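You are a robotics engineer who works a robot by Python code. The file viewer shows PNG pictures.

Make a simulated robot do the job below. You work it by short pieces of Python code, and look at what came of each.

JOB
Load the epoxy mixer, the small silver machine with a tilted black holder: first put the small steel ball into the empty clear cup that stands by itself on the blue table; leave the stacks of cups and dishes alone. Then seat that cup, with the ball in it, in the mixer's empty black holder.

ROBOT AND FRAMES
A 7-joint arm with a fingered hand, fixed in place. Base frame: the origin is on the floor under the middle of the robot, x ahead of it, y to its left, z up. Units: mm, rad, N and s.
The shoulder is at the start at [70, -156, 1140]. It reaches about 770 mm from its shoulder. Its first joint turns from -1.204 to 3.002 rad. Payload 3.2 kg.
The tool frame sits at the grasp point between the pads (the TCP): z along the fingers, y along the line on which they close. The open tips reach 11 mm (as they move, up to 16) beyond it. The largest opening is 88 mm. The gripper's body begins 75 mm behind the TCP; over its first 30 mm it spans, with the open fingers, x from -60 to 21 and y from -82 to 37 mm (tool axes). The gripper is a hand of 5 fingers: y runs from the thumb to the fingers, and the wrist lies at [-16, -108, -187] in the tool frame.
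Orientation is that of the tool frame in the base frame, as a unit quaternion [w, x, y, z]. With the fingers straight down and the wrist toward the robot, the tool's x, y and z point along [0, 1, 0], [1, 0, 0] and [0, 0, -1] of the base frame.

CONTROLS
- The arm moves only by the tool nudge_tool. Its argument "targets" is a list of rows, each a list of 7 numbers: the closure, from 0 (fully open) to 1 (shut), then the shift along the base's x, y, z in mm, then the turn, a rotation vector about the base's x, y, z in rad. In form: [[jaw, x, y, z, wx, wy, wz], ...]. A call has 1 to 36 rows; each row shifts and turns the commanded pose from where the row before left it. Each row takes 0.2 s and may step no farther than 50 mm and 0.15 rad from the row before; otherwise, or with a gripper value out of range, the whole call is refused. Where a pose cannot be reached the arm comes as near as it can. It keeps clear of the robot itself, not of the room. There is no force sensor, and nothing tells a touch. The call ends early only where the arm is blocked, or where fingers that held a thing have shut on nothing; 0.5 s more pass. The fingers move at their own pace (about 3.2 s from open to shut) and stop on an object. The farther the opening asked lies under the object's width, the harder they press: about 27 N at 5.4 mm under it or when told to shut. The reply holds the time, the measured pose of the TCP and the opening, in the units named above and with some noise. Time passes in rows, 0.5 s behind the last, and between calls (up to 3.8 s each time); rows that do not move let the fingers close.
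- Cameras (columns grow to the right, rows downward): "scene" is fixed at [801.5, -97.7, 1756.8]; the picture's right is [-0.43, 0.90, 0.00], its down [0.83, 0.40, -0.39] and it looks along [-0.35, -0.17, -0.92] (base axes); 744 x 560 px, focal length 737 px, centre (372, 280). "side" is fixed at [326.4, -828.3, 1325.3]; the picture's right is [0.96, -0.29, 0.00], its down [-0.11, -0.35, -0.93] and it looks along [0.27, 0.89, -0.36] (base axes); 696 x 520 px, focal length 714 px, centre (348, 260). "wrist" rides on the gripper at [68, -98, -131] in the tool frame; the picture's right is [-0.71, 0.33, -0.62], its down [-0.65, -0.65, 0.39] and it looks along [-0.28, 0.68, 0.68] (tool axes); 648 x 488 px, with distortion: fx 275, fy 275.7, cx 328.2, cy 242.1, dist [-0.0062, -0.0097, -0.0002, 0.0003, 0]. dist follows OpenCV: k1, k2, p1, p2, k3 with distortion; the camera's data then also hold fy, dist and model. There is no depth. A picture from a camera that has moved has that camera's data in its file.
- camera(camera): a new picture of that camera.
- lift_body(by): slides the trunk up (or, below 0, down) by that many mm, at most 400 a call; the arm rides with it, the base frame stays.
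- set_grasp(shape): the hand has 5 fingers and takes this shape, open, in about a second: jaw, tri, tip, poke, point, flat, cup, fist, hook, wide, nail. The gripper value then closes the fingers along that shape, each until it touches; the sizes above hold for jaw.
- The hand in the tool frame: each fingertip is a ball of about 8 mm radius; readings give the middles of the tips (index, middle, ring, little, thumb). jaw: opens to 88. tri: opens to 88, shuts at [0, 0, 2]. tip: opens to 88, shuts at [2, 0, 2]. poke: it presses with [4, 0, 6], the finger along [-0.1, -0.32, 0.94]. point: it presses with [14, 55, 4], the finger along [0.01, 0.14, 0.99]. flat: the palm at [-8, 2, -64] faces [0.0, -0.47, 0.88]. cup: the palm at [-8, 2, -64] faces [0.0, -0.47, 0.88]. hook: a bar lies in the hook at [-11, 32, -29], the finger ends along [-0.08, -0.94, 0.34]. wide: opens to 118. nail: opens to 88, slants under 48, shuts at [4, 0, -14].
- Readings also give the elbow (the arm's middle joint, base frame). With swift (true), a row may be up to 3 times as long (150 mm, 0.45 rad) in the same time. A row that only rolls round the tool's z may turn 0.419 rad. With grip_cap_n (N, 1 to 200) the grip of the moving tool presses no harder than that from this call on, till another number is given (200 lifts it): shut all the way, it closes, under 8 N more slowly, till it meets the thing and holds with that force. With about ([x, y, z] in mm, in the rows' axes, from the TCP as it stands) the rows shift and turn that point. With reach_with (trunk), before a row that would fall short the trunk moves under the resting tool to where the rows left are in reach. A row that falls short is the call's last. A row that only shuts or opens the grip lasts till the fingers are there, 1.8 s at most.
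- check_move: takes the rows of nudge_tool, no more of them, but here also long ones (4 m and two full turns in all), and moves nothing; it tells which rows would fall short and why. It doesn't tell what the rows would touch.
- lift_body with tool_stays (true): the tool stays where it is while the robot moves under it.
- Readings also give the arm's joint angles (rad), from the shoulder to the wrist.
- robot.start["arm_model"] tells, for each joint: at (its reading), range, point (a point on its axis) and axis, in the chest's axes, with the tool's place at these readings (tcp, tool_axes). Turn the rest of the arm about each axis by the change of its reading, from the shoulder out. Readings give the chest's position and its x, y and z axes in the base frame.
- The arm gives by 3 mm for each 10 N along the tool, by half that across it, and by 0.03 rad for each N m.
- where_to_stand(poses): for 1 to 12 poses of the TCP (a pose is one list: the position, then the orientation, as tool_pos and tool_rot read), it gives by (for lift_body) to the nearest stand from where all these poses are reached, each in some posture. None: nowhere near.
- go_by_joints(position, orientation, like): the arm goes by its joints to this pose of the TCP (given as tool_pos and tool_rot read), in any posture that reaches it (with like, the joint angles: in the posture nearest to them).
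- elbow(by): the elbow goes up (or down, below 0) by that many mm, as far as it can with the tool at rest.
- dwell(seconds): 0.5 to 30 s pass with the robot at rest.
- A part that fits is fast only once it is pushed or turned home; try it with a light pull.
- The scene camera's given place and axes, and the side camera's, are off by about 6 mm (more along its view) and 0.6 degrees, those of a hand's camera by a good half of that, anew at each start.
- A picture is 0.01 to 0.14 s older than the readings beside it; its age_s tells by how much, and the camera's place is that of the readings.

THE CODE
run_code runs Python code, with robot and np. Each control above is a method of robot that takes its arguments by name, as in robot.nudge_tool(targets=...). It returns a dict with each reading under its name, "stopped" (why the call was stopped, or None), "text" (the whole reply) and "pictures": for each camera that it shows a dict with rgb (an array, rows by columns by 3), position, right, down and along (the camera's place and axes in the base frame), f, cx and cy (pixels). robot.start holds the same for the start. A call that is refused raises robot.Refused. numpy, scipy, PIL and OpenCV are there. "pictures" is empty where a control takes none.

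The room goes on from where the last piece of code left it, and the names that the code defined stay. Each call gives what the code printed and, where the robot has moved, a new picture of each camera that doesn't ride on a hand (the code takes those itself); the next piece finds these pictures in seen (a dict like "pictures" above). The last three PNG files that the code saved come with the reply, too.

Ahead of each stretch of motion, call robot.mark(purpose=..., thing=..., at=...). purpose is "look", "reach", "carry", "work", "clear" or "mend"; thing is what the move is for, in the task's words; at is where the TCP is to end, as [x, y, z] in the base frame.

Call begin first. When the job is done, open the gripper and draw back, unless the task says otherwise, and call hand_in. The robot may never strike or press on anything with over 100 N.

Request:
begin()

```text
The code runs in /workdir/runs/start0.
time: 0.0
tool_pos: [544.9, -19.2, 1094.1]
tool_rot: [-0.001, 0.707, 0.707, 0.001]
finger_gap: 88.1
shape: jaw
fingertips: [[8.8, 49.8, -0.3], [-10.7, 51.6, 2.8], [-28.1, 51.4, -1.3], [-46.3, 46.8, -20.0], [-0.2, -53.7, 1.9]]
joint angles: [2.621, 0.367, 0.731, 1.689, -1.182, -0.89, 1.019]
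elbow: [208.9, -226.6, 1340.3]
trunk travel left (down, up): [-766.0, 74.0]
chest position: [1.7, -1.7, 1141.5]
chest axes: [[1.0, 0.0, -0.0007], [0.0, 1.0, 0.0008], [0.0007, -0.0008, 1.0]]
at 0 s; pictures: scene, side
```

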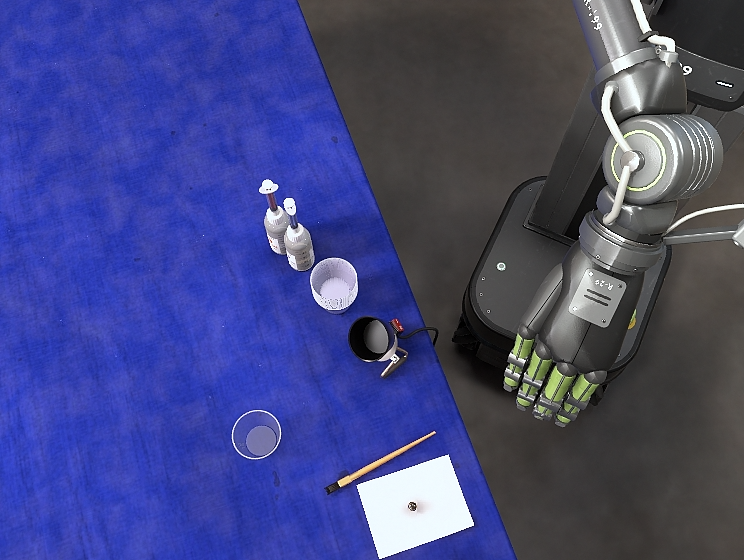

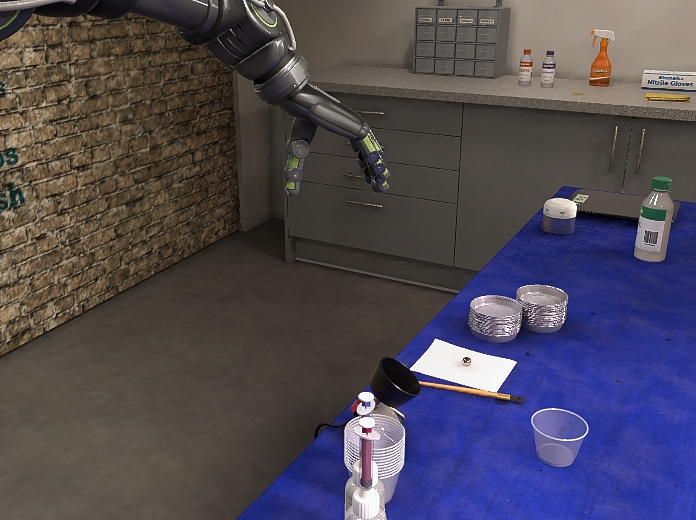

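```python
import numpy as np, cv2, json
from PIL import Image
s=robot.start
for k,v in s.items():
    if k!='pictures': print(k,v)
for k,p in s['pictures'].items():
    print(k,{a:b for a,b in p.items() if a!='rgb'})
def crop(p,x0,y0,x1,y1,sc,name):
    im=Image.fromarray(np.asarray(p['rgb']).astype(np.uint8)).crop((x0,y0,x1,y1)).resize((int((x1-x0)*sc),int((y1-y0)*sc)),Image.BICUBIC)
    im.save(name)
crop(s['pictures']['scene'],300,245,450,395,7,'a.png')
crop(s['pictures']['side'],300,330,450,480,7,'b.png')
r=robot.camera(camera='wrist')
p=r['pictures']['wrist'];print({a:b for a,b in p.items() if a!='rgb'})
crop(p,0,0,648,488,1.5,'c.png')
```

```text
stopped None
text time: 0.0
tool_pos: [544.9, -19.2, 1094.1]
tool_rot: [-0.001, 0.707, 0.707, 0.001]
finger_gap: 88.1
shape: jaw
fingertips: [[8.8, 49.8, -0.3], [-10.7, 51.6, 2.8], [-28.1, 51.4, -1.3], [-46.3, 46.8, -20.0], [-0.2, -53.7, 1.9]]
joint angles: [2.621, 0.367, 0.731, 1.689, -1.182, -0.89, 1.019]
elbow: [208.9, -226.6, 1340.3]
trunk travel left (down, up): [-766.0, 74.0]
chest position: [1.7, -1.7, 1141.5]
chest axes: [[1.0, 0.0, -0.0007], [0.0, 1.0, 0.0008], [0.0007, -0.0008, 1.0]]
time 0.0
tool_pos [544.9, -19.2, 1094.1]
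tool_rot [-0.001, 0.707, 0.707, 0.001]
finger_gap 88.1
shape jaw
fingertips [[8.8, 49.8, -0.3], [-10.7, 51.6, 2.8], [-28.1, 51.4, -1.3], [-46.3, 46.8, -20.0], [-0.2, -53.7, 1.9]]
joint angles [2.621, 0.367, 0.731, 1.689, -1.182, -0.89, 1.019]
elbow [208.9, -226.6, 1340.3]
trunk travel left (down, up) [-766.0, 74.0]
chest position [1.7, -1.7, 1141.5]
chest axes [[1.0, 0.0, -0.0007], [0.0, 1.0, 0.0008], [0.0007, -0.0008, 1.0]]
arm_model {'at': [2.62131, 0.36722, 0.73164, 1.68948, -1.18089, -0.89082, 1.0184], 'range': [[-1.15192, 2.96706], [-0.40143, 2.56563], [-2.56563, 2.56563], [0.03491, 2.51327], [-2.86234, 2.86234], [-2.00713, 2.00713], [-3.00197, 3.00197]], 'point': [[69.2, -89.1, 0.4], [69.2, -154.8, 0.4], [103.7, -181.5, 60.9], [205.8, -226.3, 197.3], [289.5, -170.2, 194.5], [434.5, -34.1, 141.8], [467.6, -34.1, 97.8]], 'axis': [[0.0, -1.0, 0.0008], [0.8681, -0.0004, -0.4965], [0.4634, -0.3583, 0.8105], [-0.4473, 0.695, 0.5629], [0.7047, 0.6615, -0.2566], [0.6794, -0.5249, 0.5127], [0.6021, -0.0005, -0.7984]], 'slides': [False, False, False, False, False, False, False], 'tcp': [542.3, -18.0, -45.0], 'tool_axes': [[0.0005, 1.0, -0.0003], [1.0, -0.0005, 0.0003], [0.0003, -0.0003, -1.0]]}
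scene {'position': array([ 801.5,  -97.7, 1756.8]), 'right': array([-0.4323,  0.9017,  0.    ]), 'down': array([ 0.8306,  0.3982, -0.3892]), 'along': array([-0.3509, -0.1682, -0.9212]), 'f': 737.3, 'cx': 372.0, 'cy': 280.0, 'age_s': 0.076}
wrist {'position': array([ 445.2,   46.5, 1224.1]), 'right': array([ 0.3325, -0.709 ,  0.622 ]), 'down': array([-0.6541, -0.6485, -0.3896]), 'along': array([ 0.6794, -0.2773, -0.6792]), 'f': 275.0, 'cx': 328.2, 'cy': 242.1, 'fy': 275.7, 'dist': array([-0.0062, -0.0097, -0.0002,  0.0003,  0.    ]), 'model': 'radial', 'age_s': 0.043}
side {'position': array([ 326.4, -828.3, 1325.3]), 'right': array([ 0.9557, -0.2943,  0.    ]), 'down': array([-0.1073, -0.3484, -0.9312]), 'along': array([ 0.2741,  0.8899, -0.3646]), 'f': 714.3, 'cx': 348.0, 'cy': 260.0, 'age_s': 0.086}
{'position': array([ 445.2,   46.5, 1224.1]), 'right': array([ 0.3325, -0.709 ,  0.622 ]), 'down': array([-0.6541, -0.6485, -0.3896]), 'along': array([ 0.6794, -0.2773, -0.6792]), 'f': 275.0, 'cx': 328.2, 'cy': 242.1, 'fy': 275.7, 'dist': array([-0.0062, -0.0097, -0.0002,  0.0003,  0.    ]), 'model': 'radial', 'age_s': 0.043}
at 0 s; pictures: a.png, b.png, c.png
```

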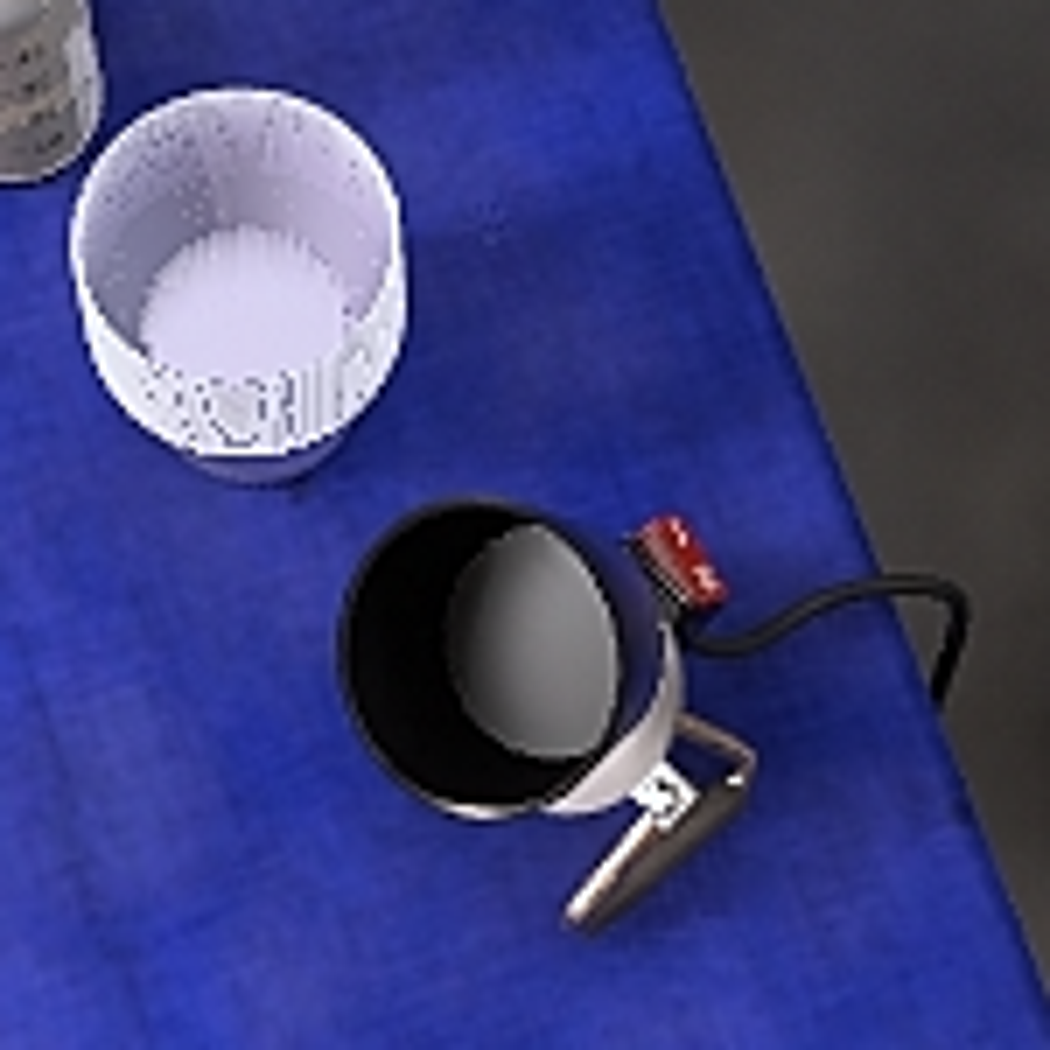

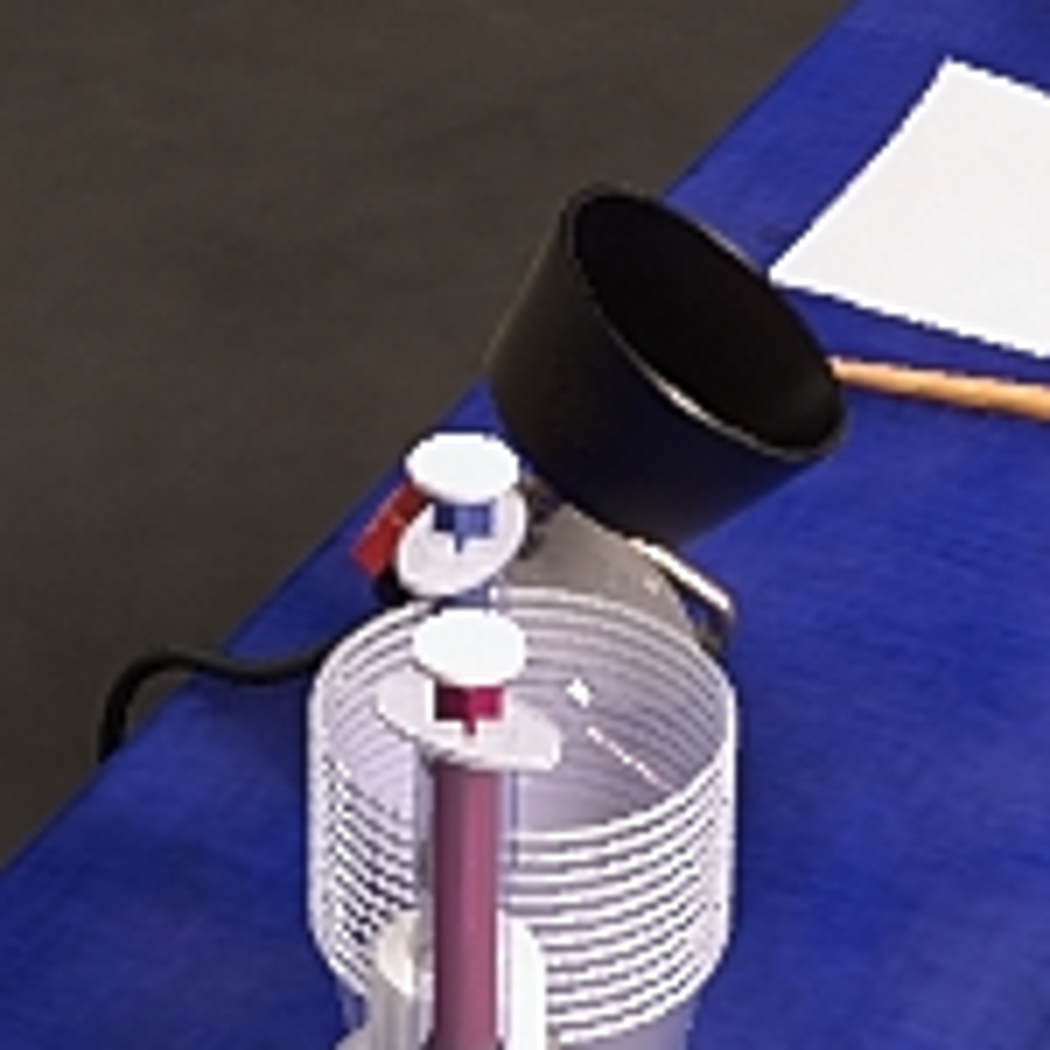

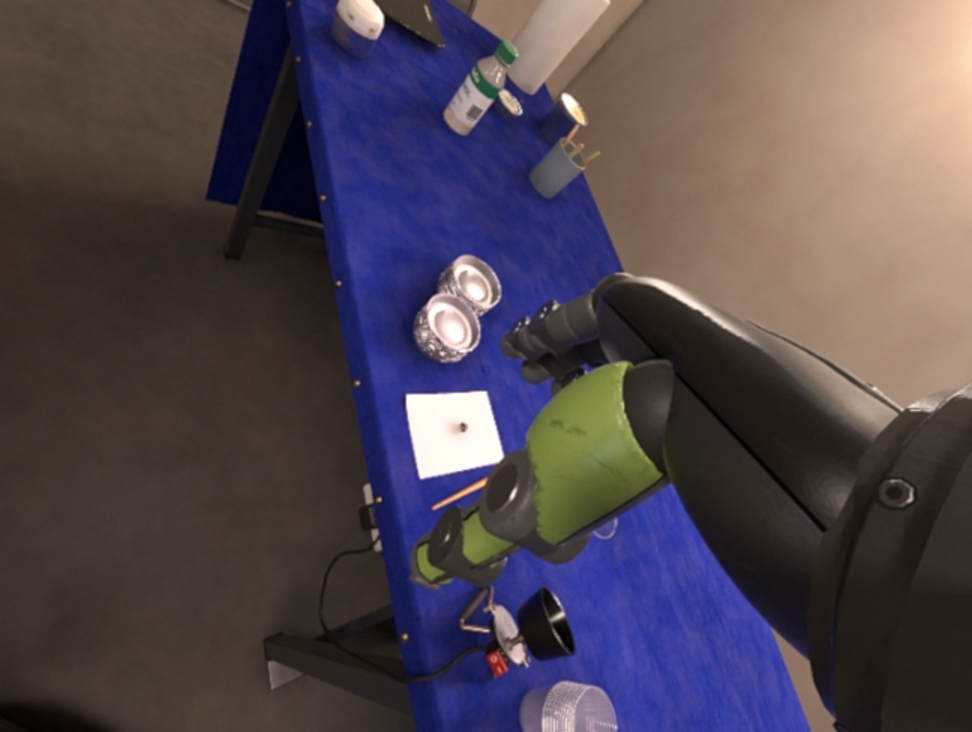

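```python
def avg(cam,n=6):
    ps=[robot.camera(camera=cam)['pictures'][cam] for i in range(n)]
    p=dict(ps[0]); p['rgb']=np.mean([np.asarray(q['rgb'],float) for q in ps],0)
    for k in ['position','right','down','along']: p[k]=np.mean([q[k] for q in ps],0)
    return p
P0={c:avg(c) for c in ['scene','side','wrist']}
def crop(p,x0,y0,x1,y1,sc,name=None,gamma=1.0):
    a=np.clip(np.asarray(p['rgb'],float)/255,0,1)**gamma*255
    im=Image.fromarray(a.astype(np.uint8)).crop((x0,y0,x1,y1)).resize((int((x1-x0)*sc),int((y1-y0)*sc)),Image.BICUBIC)
    if name: im.save(name)
    return im
crop(P0['scene'],220,390,490,560,5,'a.png')
crop(P0['side'],395,325,605,480,6,'b.png')
crop(P0['wrist'],240,240,440,488,5,'c.png')
print(robot.camera(camera='scene')['text'])
```

```text
taken
at 0 s; pictures: a.png, b.png, c.png
```

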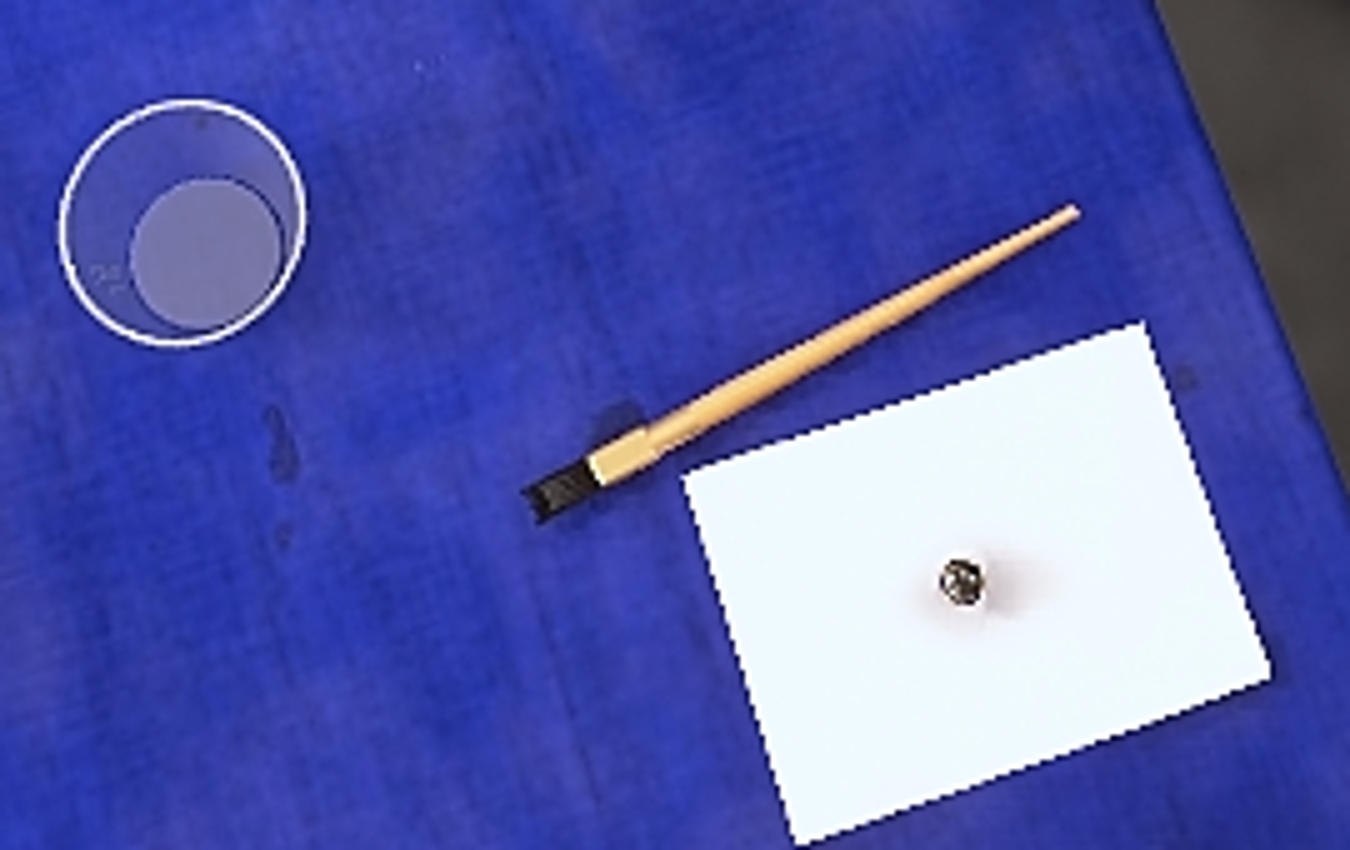

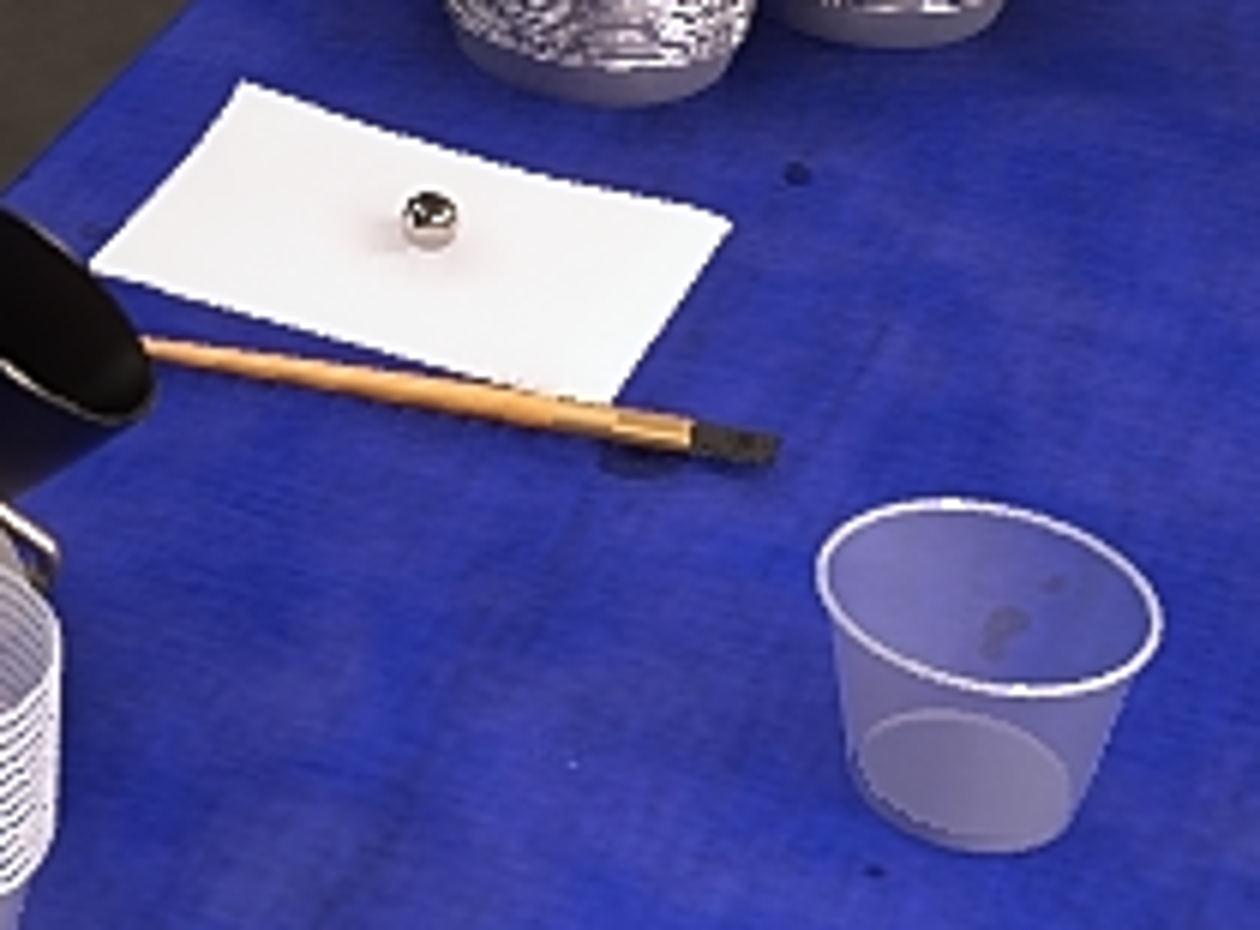

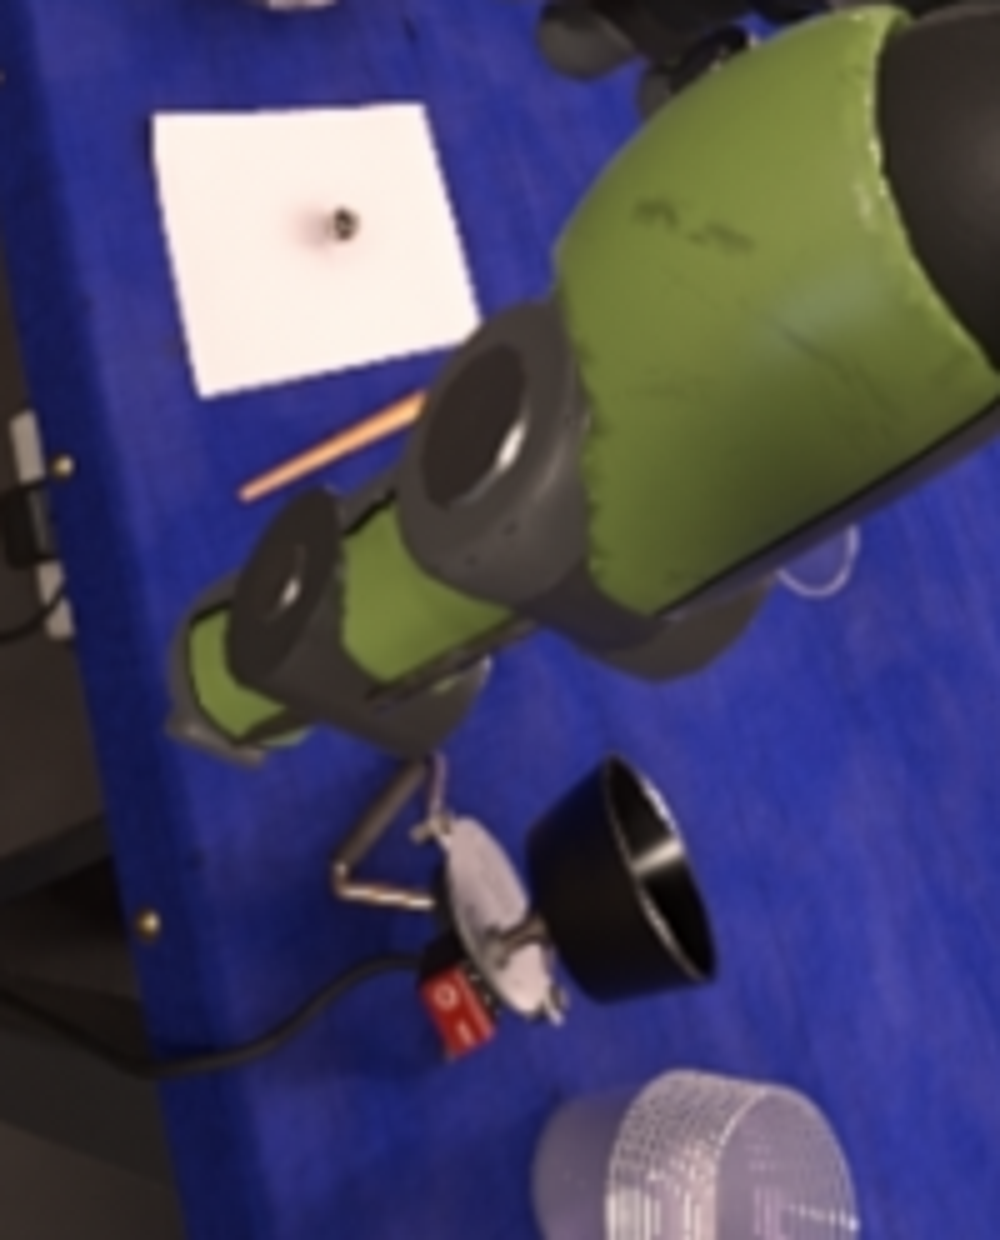

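```python
from scipy.optimize import least_squares
from scipy.spatial.transform import Rotation as Rot
def RM(p): 
    M=np.array([p['right'],p['down'],p['along']],float)
    u,s_,vt=np.linalg.svd(M); return u@vt
def proj(p,X):
    X=np.atleast_2d(np.asarray(X,float))
    c=(X-np.asarray(p['position']))@RM(p).T
    x=c[:,0]/c[:,2];y=c[:,1]/c[:,2]
    if 'dist' in p:
        k1,k2,p1,p2,k3=p['dist'];r2=x*x+y*y;d=1+k1*r2+k2*r2**2+k3*r2**3
        x,y=x*d+2*p1*x*y+p2*(r2+2*x*x),y*d+p1*(r2+2*y*y)+2*p2*x*y
    return np.c_[p['cx']+p['f']*x,p['cy']+p.get('fy',p['f'])*y]
def ray(p,uv):
    u,v=uv
    if 'dist' in p:
        K=np.array([[p['f'],0,p['cx']],[0,p['fy'],p['cy']],[0,0,1]])
        x,y=cv2.undistortPoints(np.array([[[u,v]]],float),K,np.array(p['dist'],float))[0,0]
    else: x=(u-p['cx'])/p['f'];y=(v-p['cy'])/p['f']
    d=RM(p).T@np.array([x,y,1]);return np.asarray(p['position'],float),d/np.linalg.norm(d)
def tri(obs):
    A=np.zeros((3,3));b=np.zeros(3)
    for p,uv in obs:
        o,d=ray(p,uv);M=np.eye(3)-np.outer(d,d);A+=M;b+=M@o
    X=np.linalg.solve(A,b)
    return X,[np.round(proj(p,X)[0]-uv,1) for p,uv in obs]
def onz(p,uv,z):
    o,d=ray(p,uv);return o+d*(z-o[2])/d[2]
sc=lambda x,y:(220+x/5,390+y/5); sd=lambda x,y:(395+x/6,325+y/6); wr=lambda x,y:(240+x/5,240+y/5)
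pts={'ball':dict(scene=sc(962,582),side=sd(430,220),wrist=wr(342,224)),
'c1':dict(scene=sc(1143,321),side=sd(88,267),wrist=wr(201,397)),
'c2':dict(scene=sc(1273,677),side=sd(243,80),wrist=wr(153,115)),
'c3':dict(scene=sc(797,848),side=sd(735,221),wrist=wr(422,104)),
'c4':dict(scene=sc(681,477),side=sd(603,412)),
'brushend':dict(scene=sc(1078,209),wrist=wr(240,497)),
'brushtip':dict(scene=sc(530,506),side=sd(778,449)),
'cupbot':dict(scene=sc(206,254),side=sd(964,778)),
'cuptop':dict(scene=sc(183,223),side=sd(989,596)),
'stain':dict(scene=sc(285,535),side=sd(1055,583)),
}
np.set_printoptions(precision=2,suppress=True,linewidth=150)
for k,v in pts.items():
    print(k,*tri([(P0[c],uv) for c,uv in v.items()]))
    if len(v)==3:
        for a,b in [('scene','side'),('scene','wrist'),('side','wrist')]: print('   ',a,b,*tri([(P0[a],v[a]),(P0[b],v[b])]))
```

```text
ball [ 702.25 -100.02  868.03] [array([-5.2,  0.3]), array([-5.9,  0.8]), array([ 0.5, -3.2])]
    scene side [704.85 -97.91 869.13] [array([-4.4,  3.1]), array([-4.8, -1. ])]
    scene wrist [697.77 -98.07 868.83] [array([-2. , -2.7]), array([-1.1, -2. ])]
    side wrist [ 704.08 -103.8   867.17] [array([-3.4,  2.6]), array([ 2.2, -2.5])]
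c1 [628.09 -86.36 862.13] [array([-5.5,  0. ]), array([-6.9,  0.5]), array([ 0.7, -4.5])]
    scene side [631.46 -83.69 862.79] [array([-4.5,  3.5]), array([-5.2, -1.4])]
    scene wrist [623.21 -84.32 863.43] [array([-2.2, -3.2]), array([-1.4, -2.7])]
    side wrist [629.58 -90.8  861.3 ] [array([-4.5,  2.6]), array([ 3.1, -3.5])]
c2 [690.36 -27.02 866.53] [array([-5.3,  0.3]), array([-5.9,  1.1]), array([ 0.8, -3.8])]
    scene side [693.22 -24.92 868.35] [array([-4.4,  3.3]), array([-4.5, -1.1])]
    scene wrist [685.9  -25.52 865.9 ] [array([-2.7, -2.8]), array([-1.5, -2.3])]
    side wrist [692.06 -30.64 865.59] [array([-3.7,  2.7]), array([ 2.8, -2.9])]
c3 [ 770.75 -109.97  861.45] [array([-5.4,  0.3]), array([-5.8,  1. ]), array([ 0.4, -2.6])]
    scene side [ 773.04 -107.93  862.65] [array([-4.7,  3.1]), array([-4.9, -0.8])]
    scene wrist [ 766.21 -107.92  862.14] [array([-2.1, -2.7]), array([-1. , -1.7])]
    side wrist [ 772.88 -113.67  860.65] [array([-2.9,  2.7]), array([ 1.9, -2. ])]
c4 [ 710.4  -167.31  861.5 ] [array([-4.1,  2.6]), array([-4.7, -0.9])]
brushend [ 605.48 -108.89  864.88] [array([-1.9, -3.2]), array([-1.4, -2.8])]
brushtip [ 732.32 -196.23  866.24] [array([-4.5,  2.7]), array([-5.2, -0.8])]
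cupbot [ 713.   -293.91  862.15] [array([-4.3,  2.3]), array([-5.7, -0.9])]
cuptop [ 713.05 -294.14  899.82] [array([-4.6,  2.5]), array([-5.9, -0.8])]
stain [ 762.56 -245.86  861.22] [array([-4.7,  2.6]), array([-5.6, -0.7])]
at 0 s; pictures: none, as the robot has not moved
```

```python
from PIL import ImageDraw
def Q2R(q): return Rot.from_quat([q[1],q[2],q[3],q[0]]).as_matrix()
def R2Q(R):
    q=Rot.from_matrix(R).as_quat(); return [q[3],q[0],q[1],q[2]]
def tipsW(r): return np.array(r['tool_pos'])+np.array(r['fingertips'])@Q2R(r['tool_rot']).T
def overlay(p,box,s,name,spheres=[],curves=[],gamma=1.0):
    im=crop(p,*box,s,gamma=gamma);d=ImageDraw.Draw(im)
    for X,r in spheres:
        X=np.asarray(X,float);v=X-p['position'];v/=np.linalg.norm(v)
        curves=curves+[circ(X,v,r)]
        uv=(proj(p,X)[0]-box[:2])*s
        d.ellipse([uv[0]-2,uv[1]-2,uv[0]+2,uv[1]+2],fill=(255,0,0))
    for c in curves:
        uv=(proj(p,c)-box[:2])*s
        d.line([tuple(a) for a in uv],fill=(255,60,0),width=1)
    if name: im.save(name)
    return im
def circ(c,n,r,N=61):
    n=np.asarray(n,float);n=n/np.linalg.norm(n);a=np.cross(n,[0.01,1,0.02]);a/=np.linalg.norm(a);b=np.cross(n,a)
    t=np.linspace(0,2*np.pi,N);return np.asarray(c)+r*(np.outer(np.cos(t),a)+np.outer(np.sin(t),b))
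S0=robot.start
T=tipsW(S0)
overlay(P0['scene'],(480,320,620,440),8,'a.png',[(t,8) for t in T],gamma=0.7)
overlay(P0['side'],(265,110,405,210),9,'b.png',[(t,8) for t in T],gamma=0.6)
overlay(P0['wrist'],(250,170,450,410),5,'c.png',[(t,8) for t in T],gamma=0.6)
```

```text
at 0 s; pictures: a.png, b.png, c.png
```

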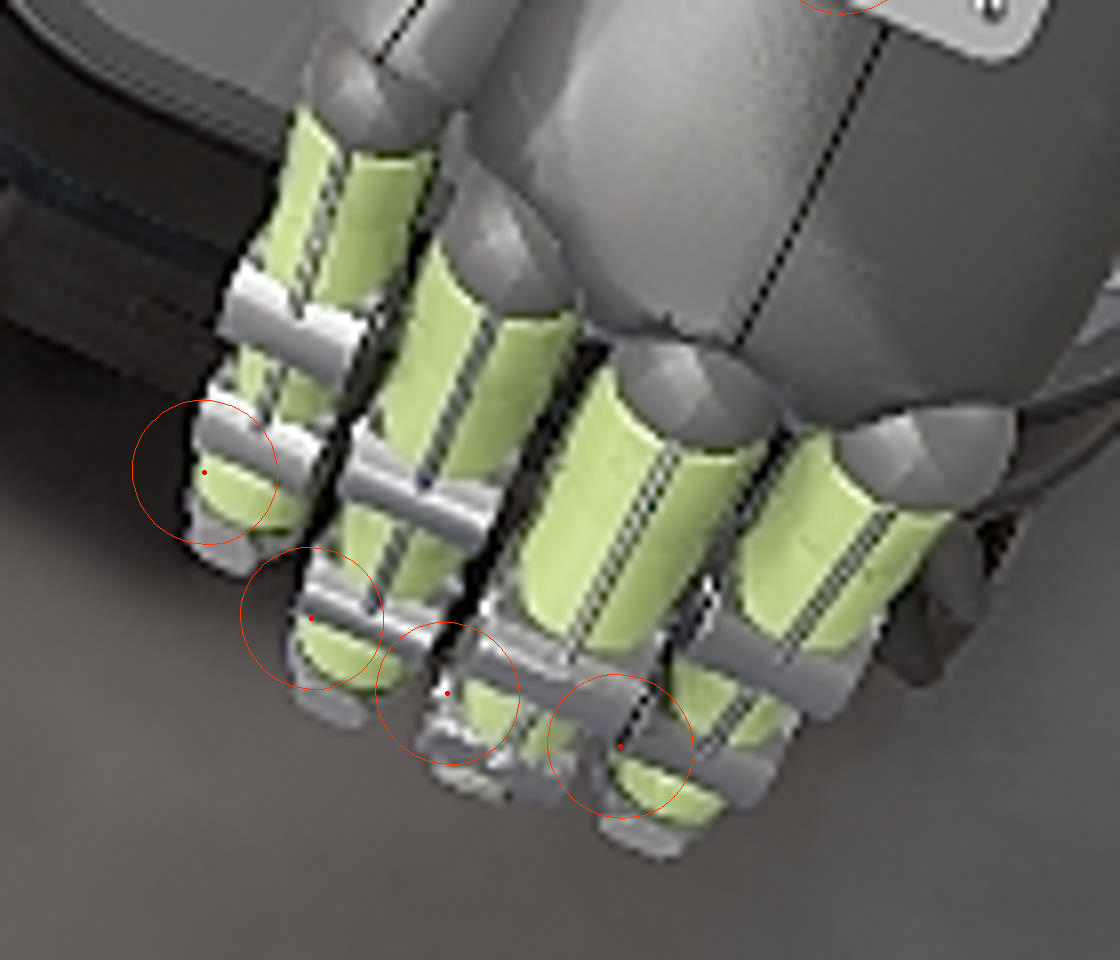

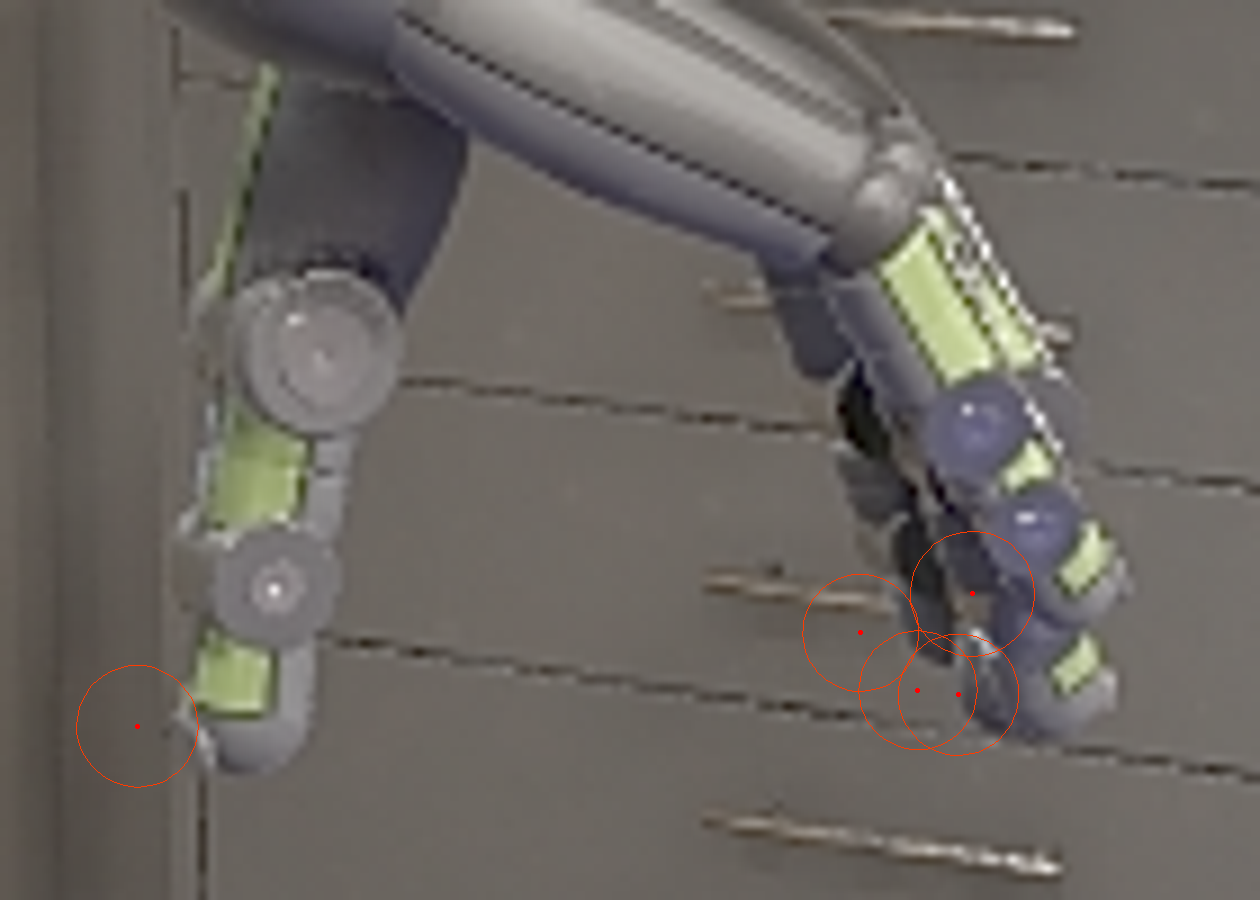

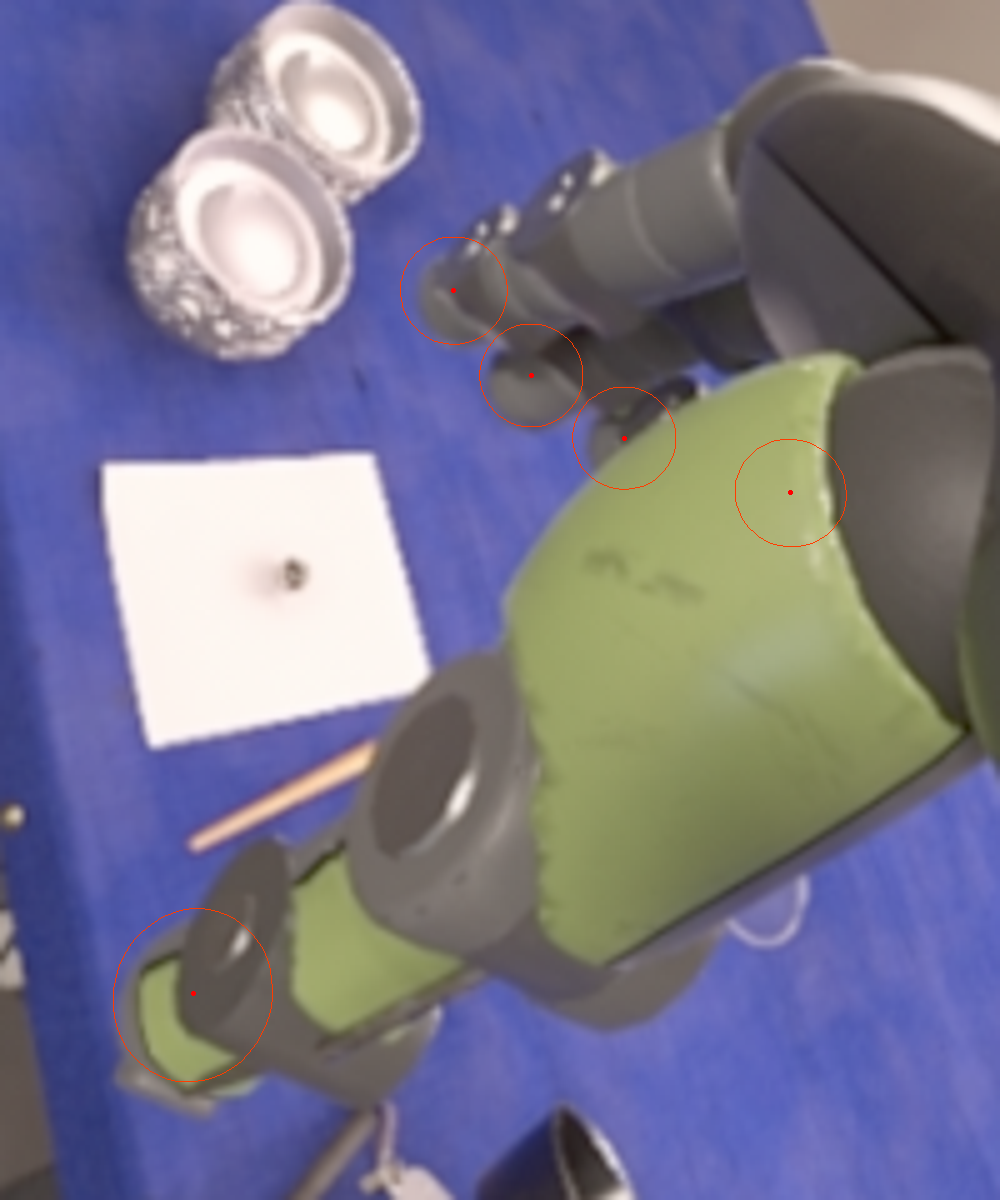

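```python
crop(P0['scene'],340,305,420,385,12,'a.png',0.5)
crop(P0['side'],355,345,435,425,12,'b.png',0.5)
crop(P0['wrist'],300,380,400,460,12,'c.png',0.5)
```

```text
at 0 s; pictures: a.png, b.png, c.png
```

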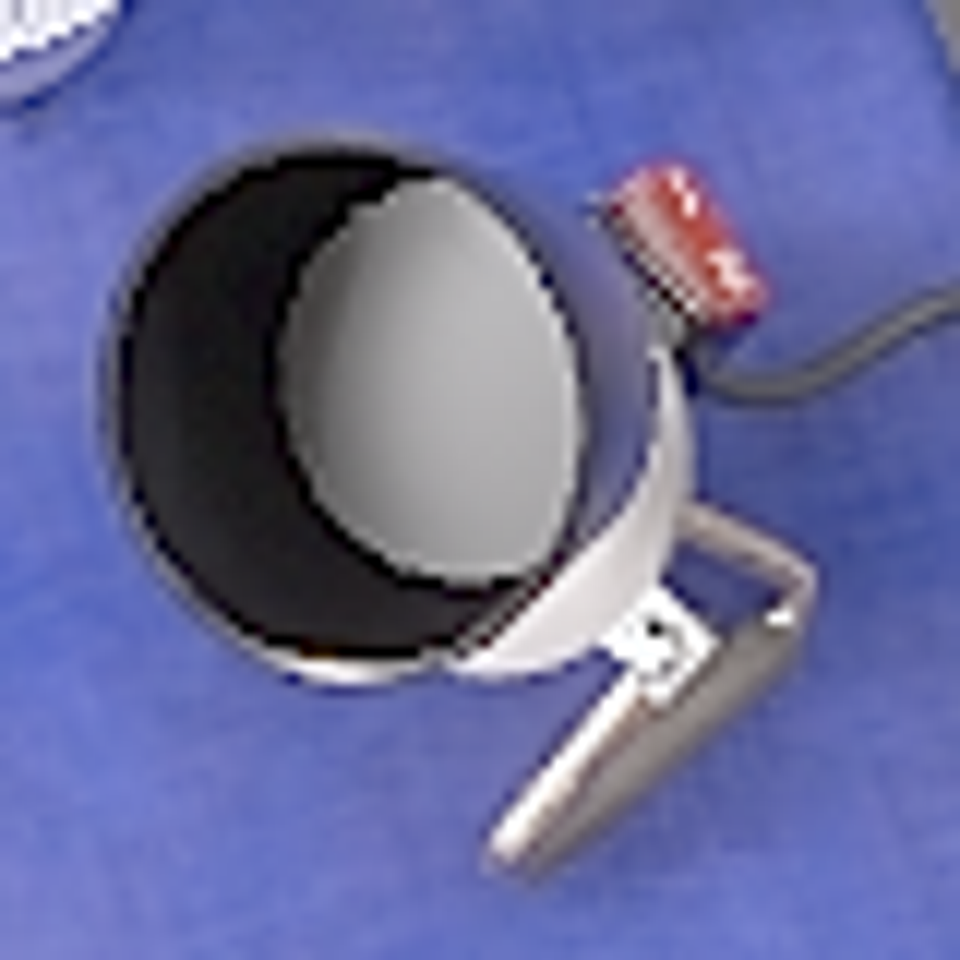

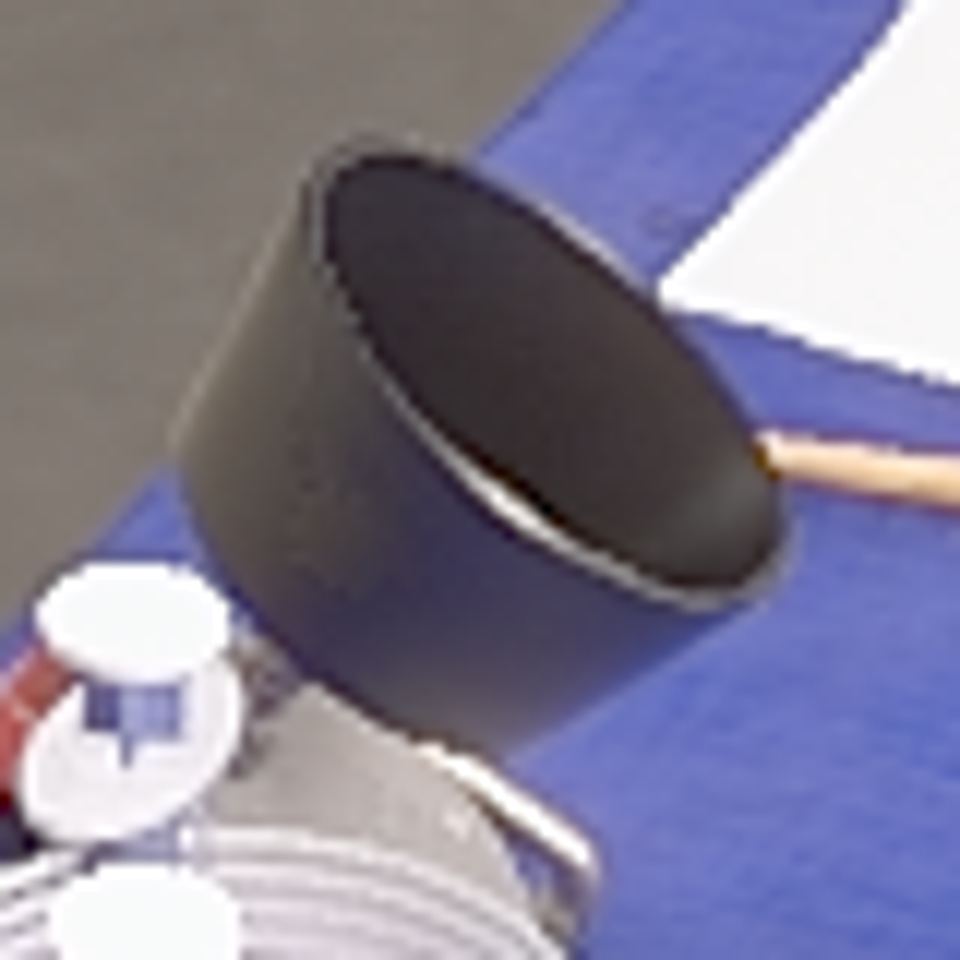

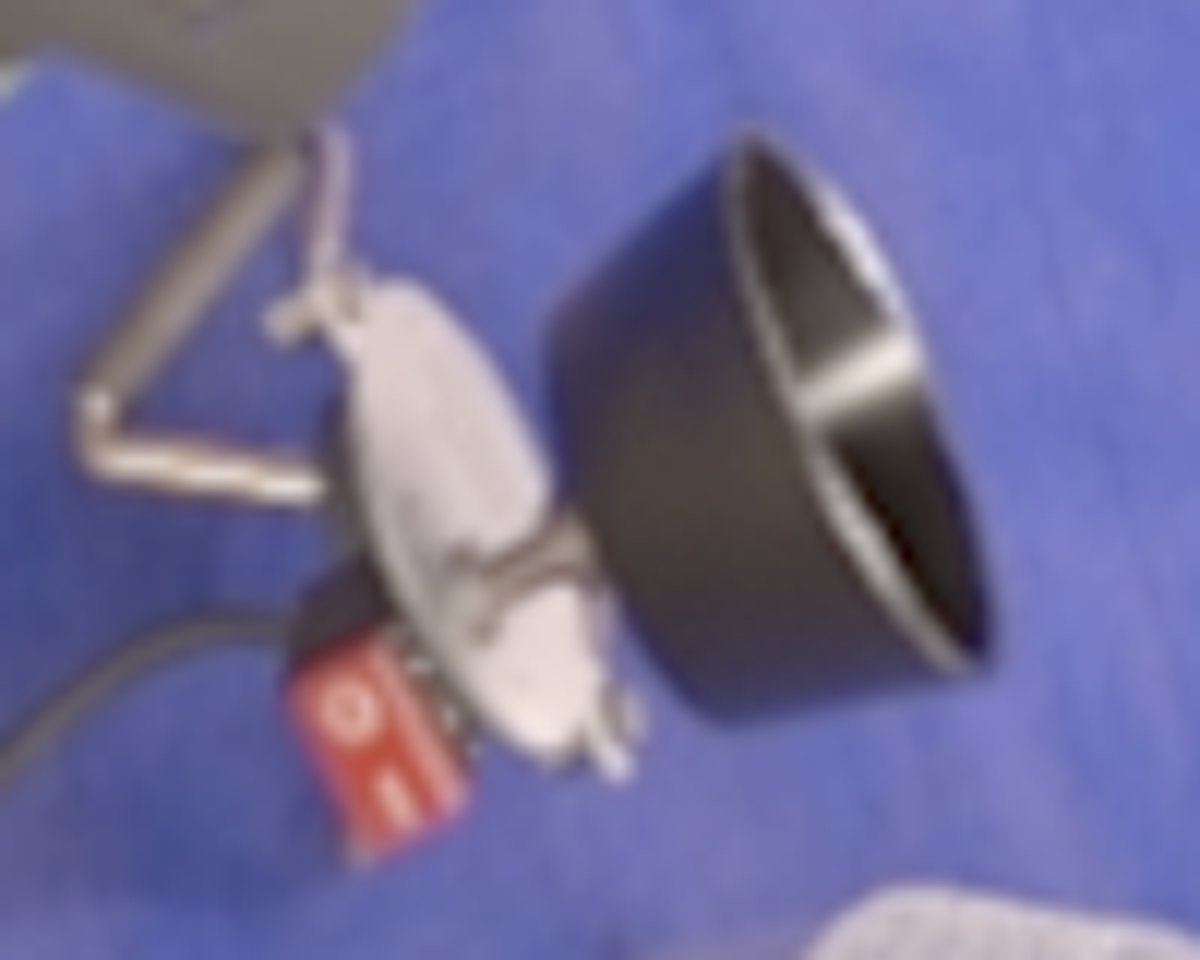

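```python
def U(x0,y0,s,L): return [(x0+a/s,y0+b/s) for a,b in L]
# views: name -> (picture, camera kind)
V={'scene':(P0['scene'],'scene'),'side':(P0['side'],'side'),'wrist':(P0['wrist'],'wrist')}
def corr(p,x):
    q={k:v for k,v in p.items()};M=RM(p)
    q['position']=np.asarray(p['position'])+M.T@x[3:6]
    M2=Rot.from_rotvec(x[:3]*1e-3).as_matrix()@M
    q['right'],q['down'],q['along']=M2;return q
PT={k:v for k,v in pts.items() if k not in('cuptop','cupbot')}
KN=[('side',T[4],U(265,110,9,[(248,712)])[0],0.7),('side',T[3],U(265,110,9,[(1070,570)])[0],1),('side',T[2],U(265,110,9,[(1058,680)])[0],1),
('scene',T[3],U(480,320,8,[(245,505)])[0],1.3),('scene',T[2],U(480,320,8,[(350,660)])[0],1.3),('scene',T[1],U(480,320,8,[(487,735)])[0],1.3),('scene',T[0],U(480,320,8,[(660,790)])[0],1.3),
('wrist',T[0],U(250,170,5,[(462,300)])[0],1),('wrist',T[1],U(250,170,5,[(535,385)])[0],1),('wrist',T[4],U(250,170,5,[(200,1010)])[0],2)]
CI={'hrim':{'scene':U(340,305,12,[(112,410),(140,270),(220,175),(330,138),(440,165),(530,245),(583,380),(580,500),(520,610),(440,660),(340,670),(240,640),(150,540)]),
 'side':U(355,345,12,[(370,143),(318,185),(322,270),(390,395),(510,508),(620,575),(700,598),(770,570),(785,510),(750,420),(660,305),(560,215),(460,160)]),
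 'wrist':U(300,380,12,[(748,130),(733,170),(755,300),(800,420),(870,550),(955,665),(993,640),(975,510),(915,350),(850,240),(790,160)])},
 'hfloor':{'scene':U(340,305,12,[(283,370),(303,280),(360,205),(310,480),(380,555),(470,585),(540,570)])},
 'hbot':{'side':U(355,345,12,[(175,450),(190,530),(290,660),(400,735)]),'wrist':U(300,380,12,[(548,350),(565,470),(620,600),(680,690),(720,725)]),'scene':U(340,305,12,[(655,400),(635,490),(580,560)])},
 'crim':{'scene':U(220,390,5,[(62,228),(100,136),(190,101),(270,130),(304,210),(265,308),(175,346),(95,313)]),'side':U(395,325,6,[(820,572),(860,522),(950,502),(1060,522),(1135,570),(1159,622),(1115,678),(1020,692),(920,670),(845,620)]),'wrist':U(240,240,5,[(785,580),(815,594),(845,578),(855,540)])},
 'cfloor':{'scene':U(220,390,5,[(130,257),(207,179),(282,250),(205,329)]),'side':U(395,325,6,[(857,755),(940,710),(1030,733),(1072,790)])},
 'cbot':{'side':U(395,325,6,[(848,770),(890,822),(990,855),(1060,833)])}}
def unpack(x):
    g={'scene':x[0:6],'side':x[6:12],'wrist':x[12:18]}
    H=x[18:21];az,tl=x[21:23]*0.01;n=np.array([np.sin(tl)*np.cos(az),np.sin(tl)*np.sin(az),np.cos(tl)])
    Z=np.array([0,0,1.]);zt=x[34]
    C={'hrim':(H,n,x[23]),'hfloor':(H-n*x[24],n,x[25]),'hbot':(H-n*x[26],n,x[27]),'crim':(x[28:31],Z,x[31]),'cfloor':(np.r_[x[28:30],zt+1.5],Z,x[32]),'cbot':(np.r_[x[28:30],zt],Z,x[33])}
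    X={k:x[35+3*i:38+3*i] for i,k in enumerate(PT)}
    return g,C,zt,X
def cdist(p,c,uv):
    L=proj(p,circ(*c,N=121));uv=np.array(uv);a=L[:-1];d=L[1:]-a
    w=uv[:,None]-a[None];t=np.clip((w*d).sum(2)/(d*d).sum(1),0,1);e=w-t[...,None]*d;D=np.linalg.norm(e,axis=2);i=D.argmin(1);j=np.arange(len(uv))
    return D[j,i]*np.sign(d[i,0]*e[j,i,1]-d[i,1]*e[j,i,0])
ONT={'stain':0}
def res(x):
    g,C,zt,X=unpack(x);W={k:corr(p,g[c]) for k,(p,c) in V.items()};r=[]
    for c,(a,t) in {'scene':(7,4.5),'side':(7,4.5),'wrist':(4,2.5)}.items(): r+=[g[c][:3]/a,g[c][3:]/t/np.array([1,1,1.6])]
    for k,v in PT.items():
        for c,uv in v.items(): r.append((proj(W[c],X[k])[0]-uv)/(0.8 if k.startswith('brush') else 0.45))
    for c,Y,uv,s_ in KN: r.append((proj(W[c],Y)[0]-uv)/s_)
    for k,v in CI.items():
        for c,uv in v.items(): r.append(cdist(W[c],C[k],uv)/0.5)
    for k,h in ONT.items(): r.append([(X[k][2]-zt-h)/0.5])
    return np.concatenate(r)
def solve():
    global G,CC,ZT,XX,W,sol
    x0=np.r_[np.zeros(18),600,-200,940,-60,60,27,25,18,28,20,713,-294,900,29,19,20,861,np.concatenate([tri([(V[c][0],uv) for c,uv in v.items()])[0] for v in PT.values()])]
    x0[18:21]=tri([(P0[c],np.mean(CI['hrim'][c],0)) for c in ['scene','side']])[0]
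    sol=least_squares(res,x0,loss='soft_l1',f_scale=2)
    G,CC,ZT,XX=unpack(sol.x);W={k:corr(p,G[c]) for k,(p,c) in V.items()}
    sg=np.sqrt(np.diag(np.linalg.inv(sol.jac.T@sol.jac)))
    print('rms',np.sqrt(np.mean(sol.fun**2)),'max',abs(sol.fun).max());print(G);print('table',ZT,sg[34])
    for k,v in CC.items(): print(k,v)
    print('az,tilt',np.degrees(sol.x[21:23]*.01),'depths',sol.x[[24,26]],'sig',sg[18:35])
    for i,(k,v) in enumerate(XX.items()): print(k,v,sg[35+3*i:38+3*i],[np.round(proj(W[c],v)[0]-uv,1).tolist() for c,uv in PT[k].items()])
    print([np.round(proj(W[c],Y)[0]-uv,1).tolist() for c,Y,uv,_ in KN])
solve()
```

```text
rms 0.45180309879522323 max 1.3910584564087731
{'scene': array([-2.96,  5.25,  5.15, -0.82, -1.11,  2.56]), 'side': array([ 3.14,  9.74,  3.91, -4.83, -0.32, -4.76]), 'wrist': array([ 0.39,  1.92, -2.32, -0.56, -1.38,  0.38])}
table 860.9013979923683 1.7765385357874206
hrim (array([ 557.88, -224.05,  940.89]), array([ 0.54, -0.23,  0.81]), np.float64(25.942369194176973))
hfloor (array([ 543.87, -217.99,  919.97]), array([ 0.54, -0.23,  0.81]), np.float64(20.36822976874127))
hbot (array([ 543.57, -217.85,  919.51]), array([ 0.54, -0.23,  0.81]), np.float64(20.984109720307256))
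crim (array([ 706.66, -296.18,  899.78]), array([0., 0., 1.]), np.float64(28.19792396312216))
cfloor (array([ 706.66, -296.18,  862.4 ]), array([0., 0., 1.]), np.float64(18.219804288483385))
cbot (array([ 706.66, -296.18,  860.9 ]), array([0., 0., 1.]), np.float64(19.622859861085217))
az,tilt [-23.42  36.11] depths [25.9  26.47] sig [0.8  1.21 1.16 1.21 0.85 0.2  1.43 0.44 0.45 0.45 1.27 1.64 1.59 0.21 0.25 0.44 1.78]
ball [ 696.82 -100.24  867.46] [1.06 1.   1.63] [[0.2, 0.1], [0.1, -0.0], [0.1, 0.3]]
c1 [622.84 -87.   860.82] [0.88 0.95 1.58] [[-0.4, 0.2], [-0.5, -0.1], [0.0, -0.1]]
c2 [684.37 -27.48 866.21] [1.01 0.91 1.64] [[0.1, 0.0], [0.0, 0.0], [0.1, 0.0]]
c3 [ 765.14 -109.72  861.3 ] [1.33 1.11 1.78] [[0.1, 0.0], [0.0, -0.0], [0.0, 0.1]]
c4 [ 702.95 -169.71  860.26] [1.17 1.26 1.75] [[0.4, -0.2], [0.4, 0.1]]
brushend [ 604.94 -111.71  861.8 ] [1.1  1.23 2.61] [[-0.1, -0.1], [-0.1, -0.1]]
brushtip [ 725.18 -198.36  865.19] [1.39 1.5  2.  ] [[0.1, -0.0], [0.1, 0.0]]
stain [ 755.93 -247.67  860.73] [1.44 1.56 1.8 ] [[-0.1, -0.0], [-0.1, -0.2]]
[[-0.6, -0.2], [0.5, 1.2], [0.1, 0.1], [-0.0, 0.6], [0.2, -0.4], [0.1, -0.2], [0.2, -0.3], [-0.4, -0.1], [0.6, -0.3], [0.6, -0.3]]
at 0 s; pictures: none, as the robot has not moved
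```

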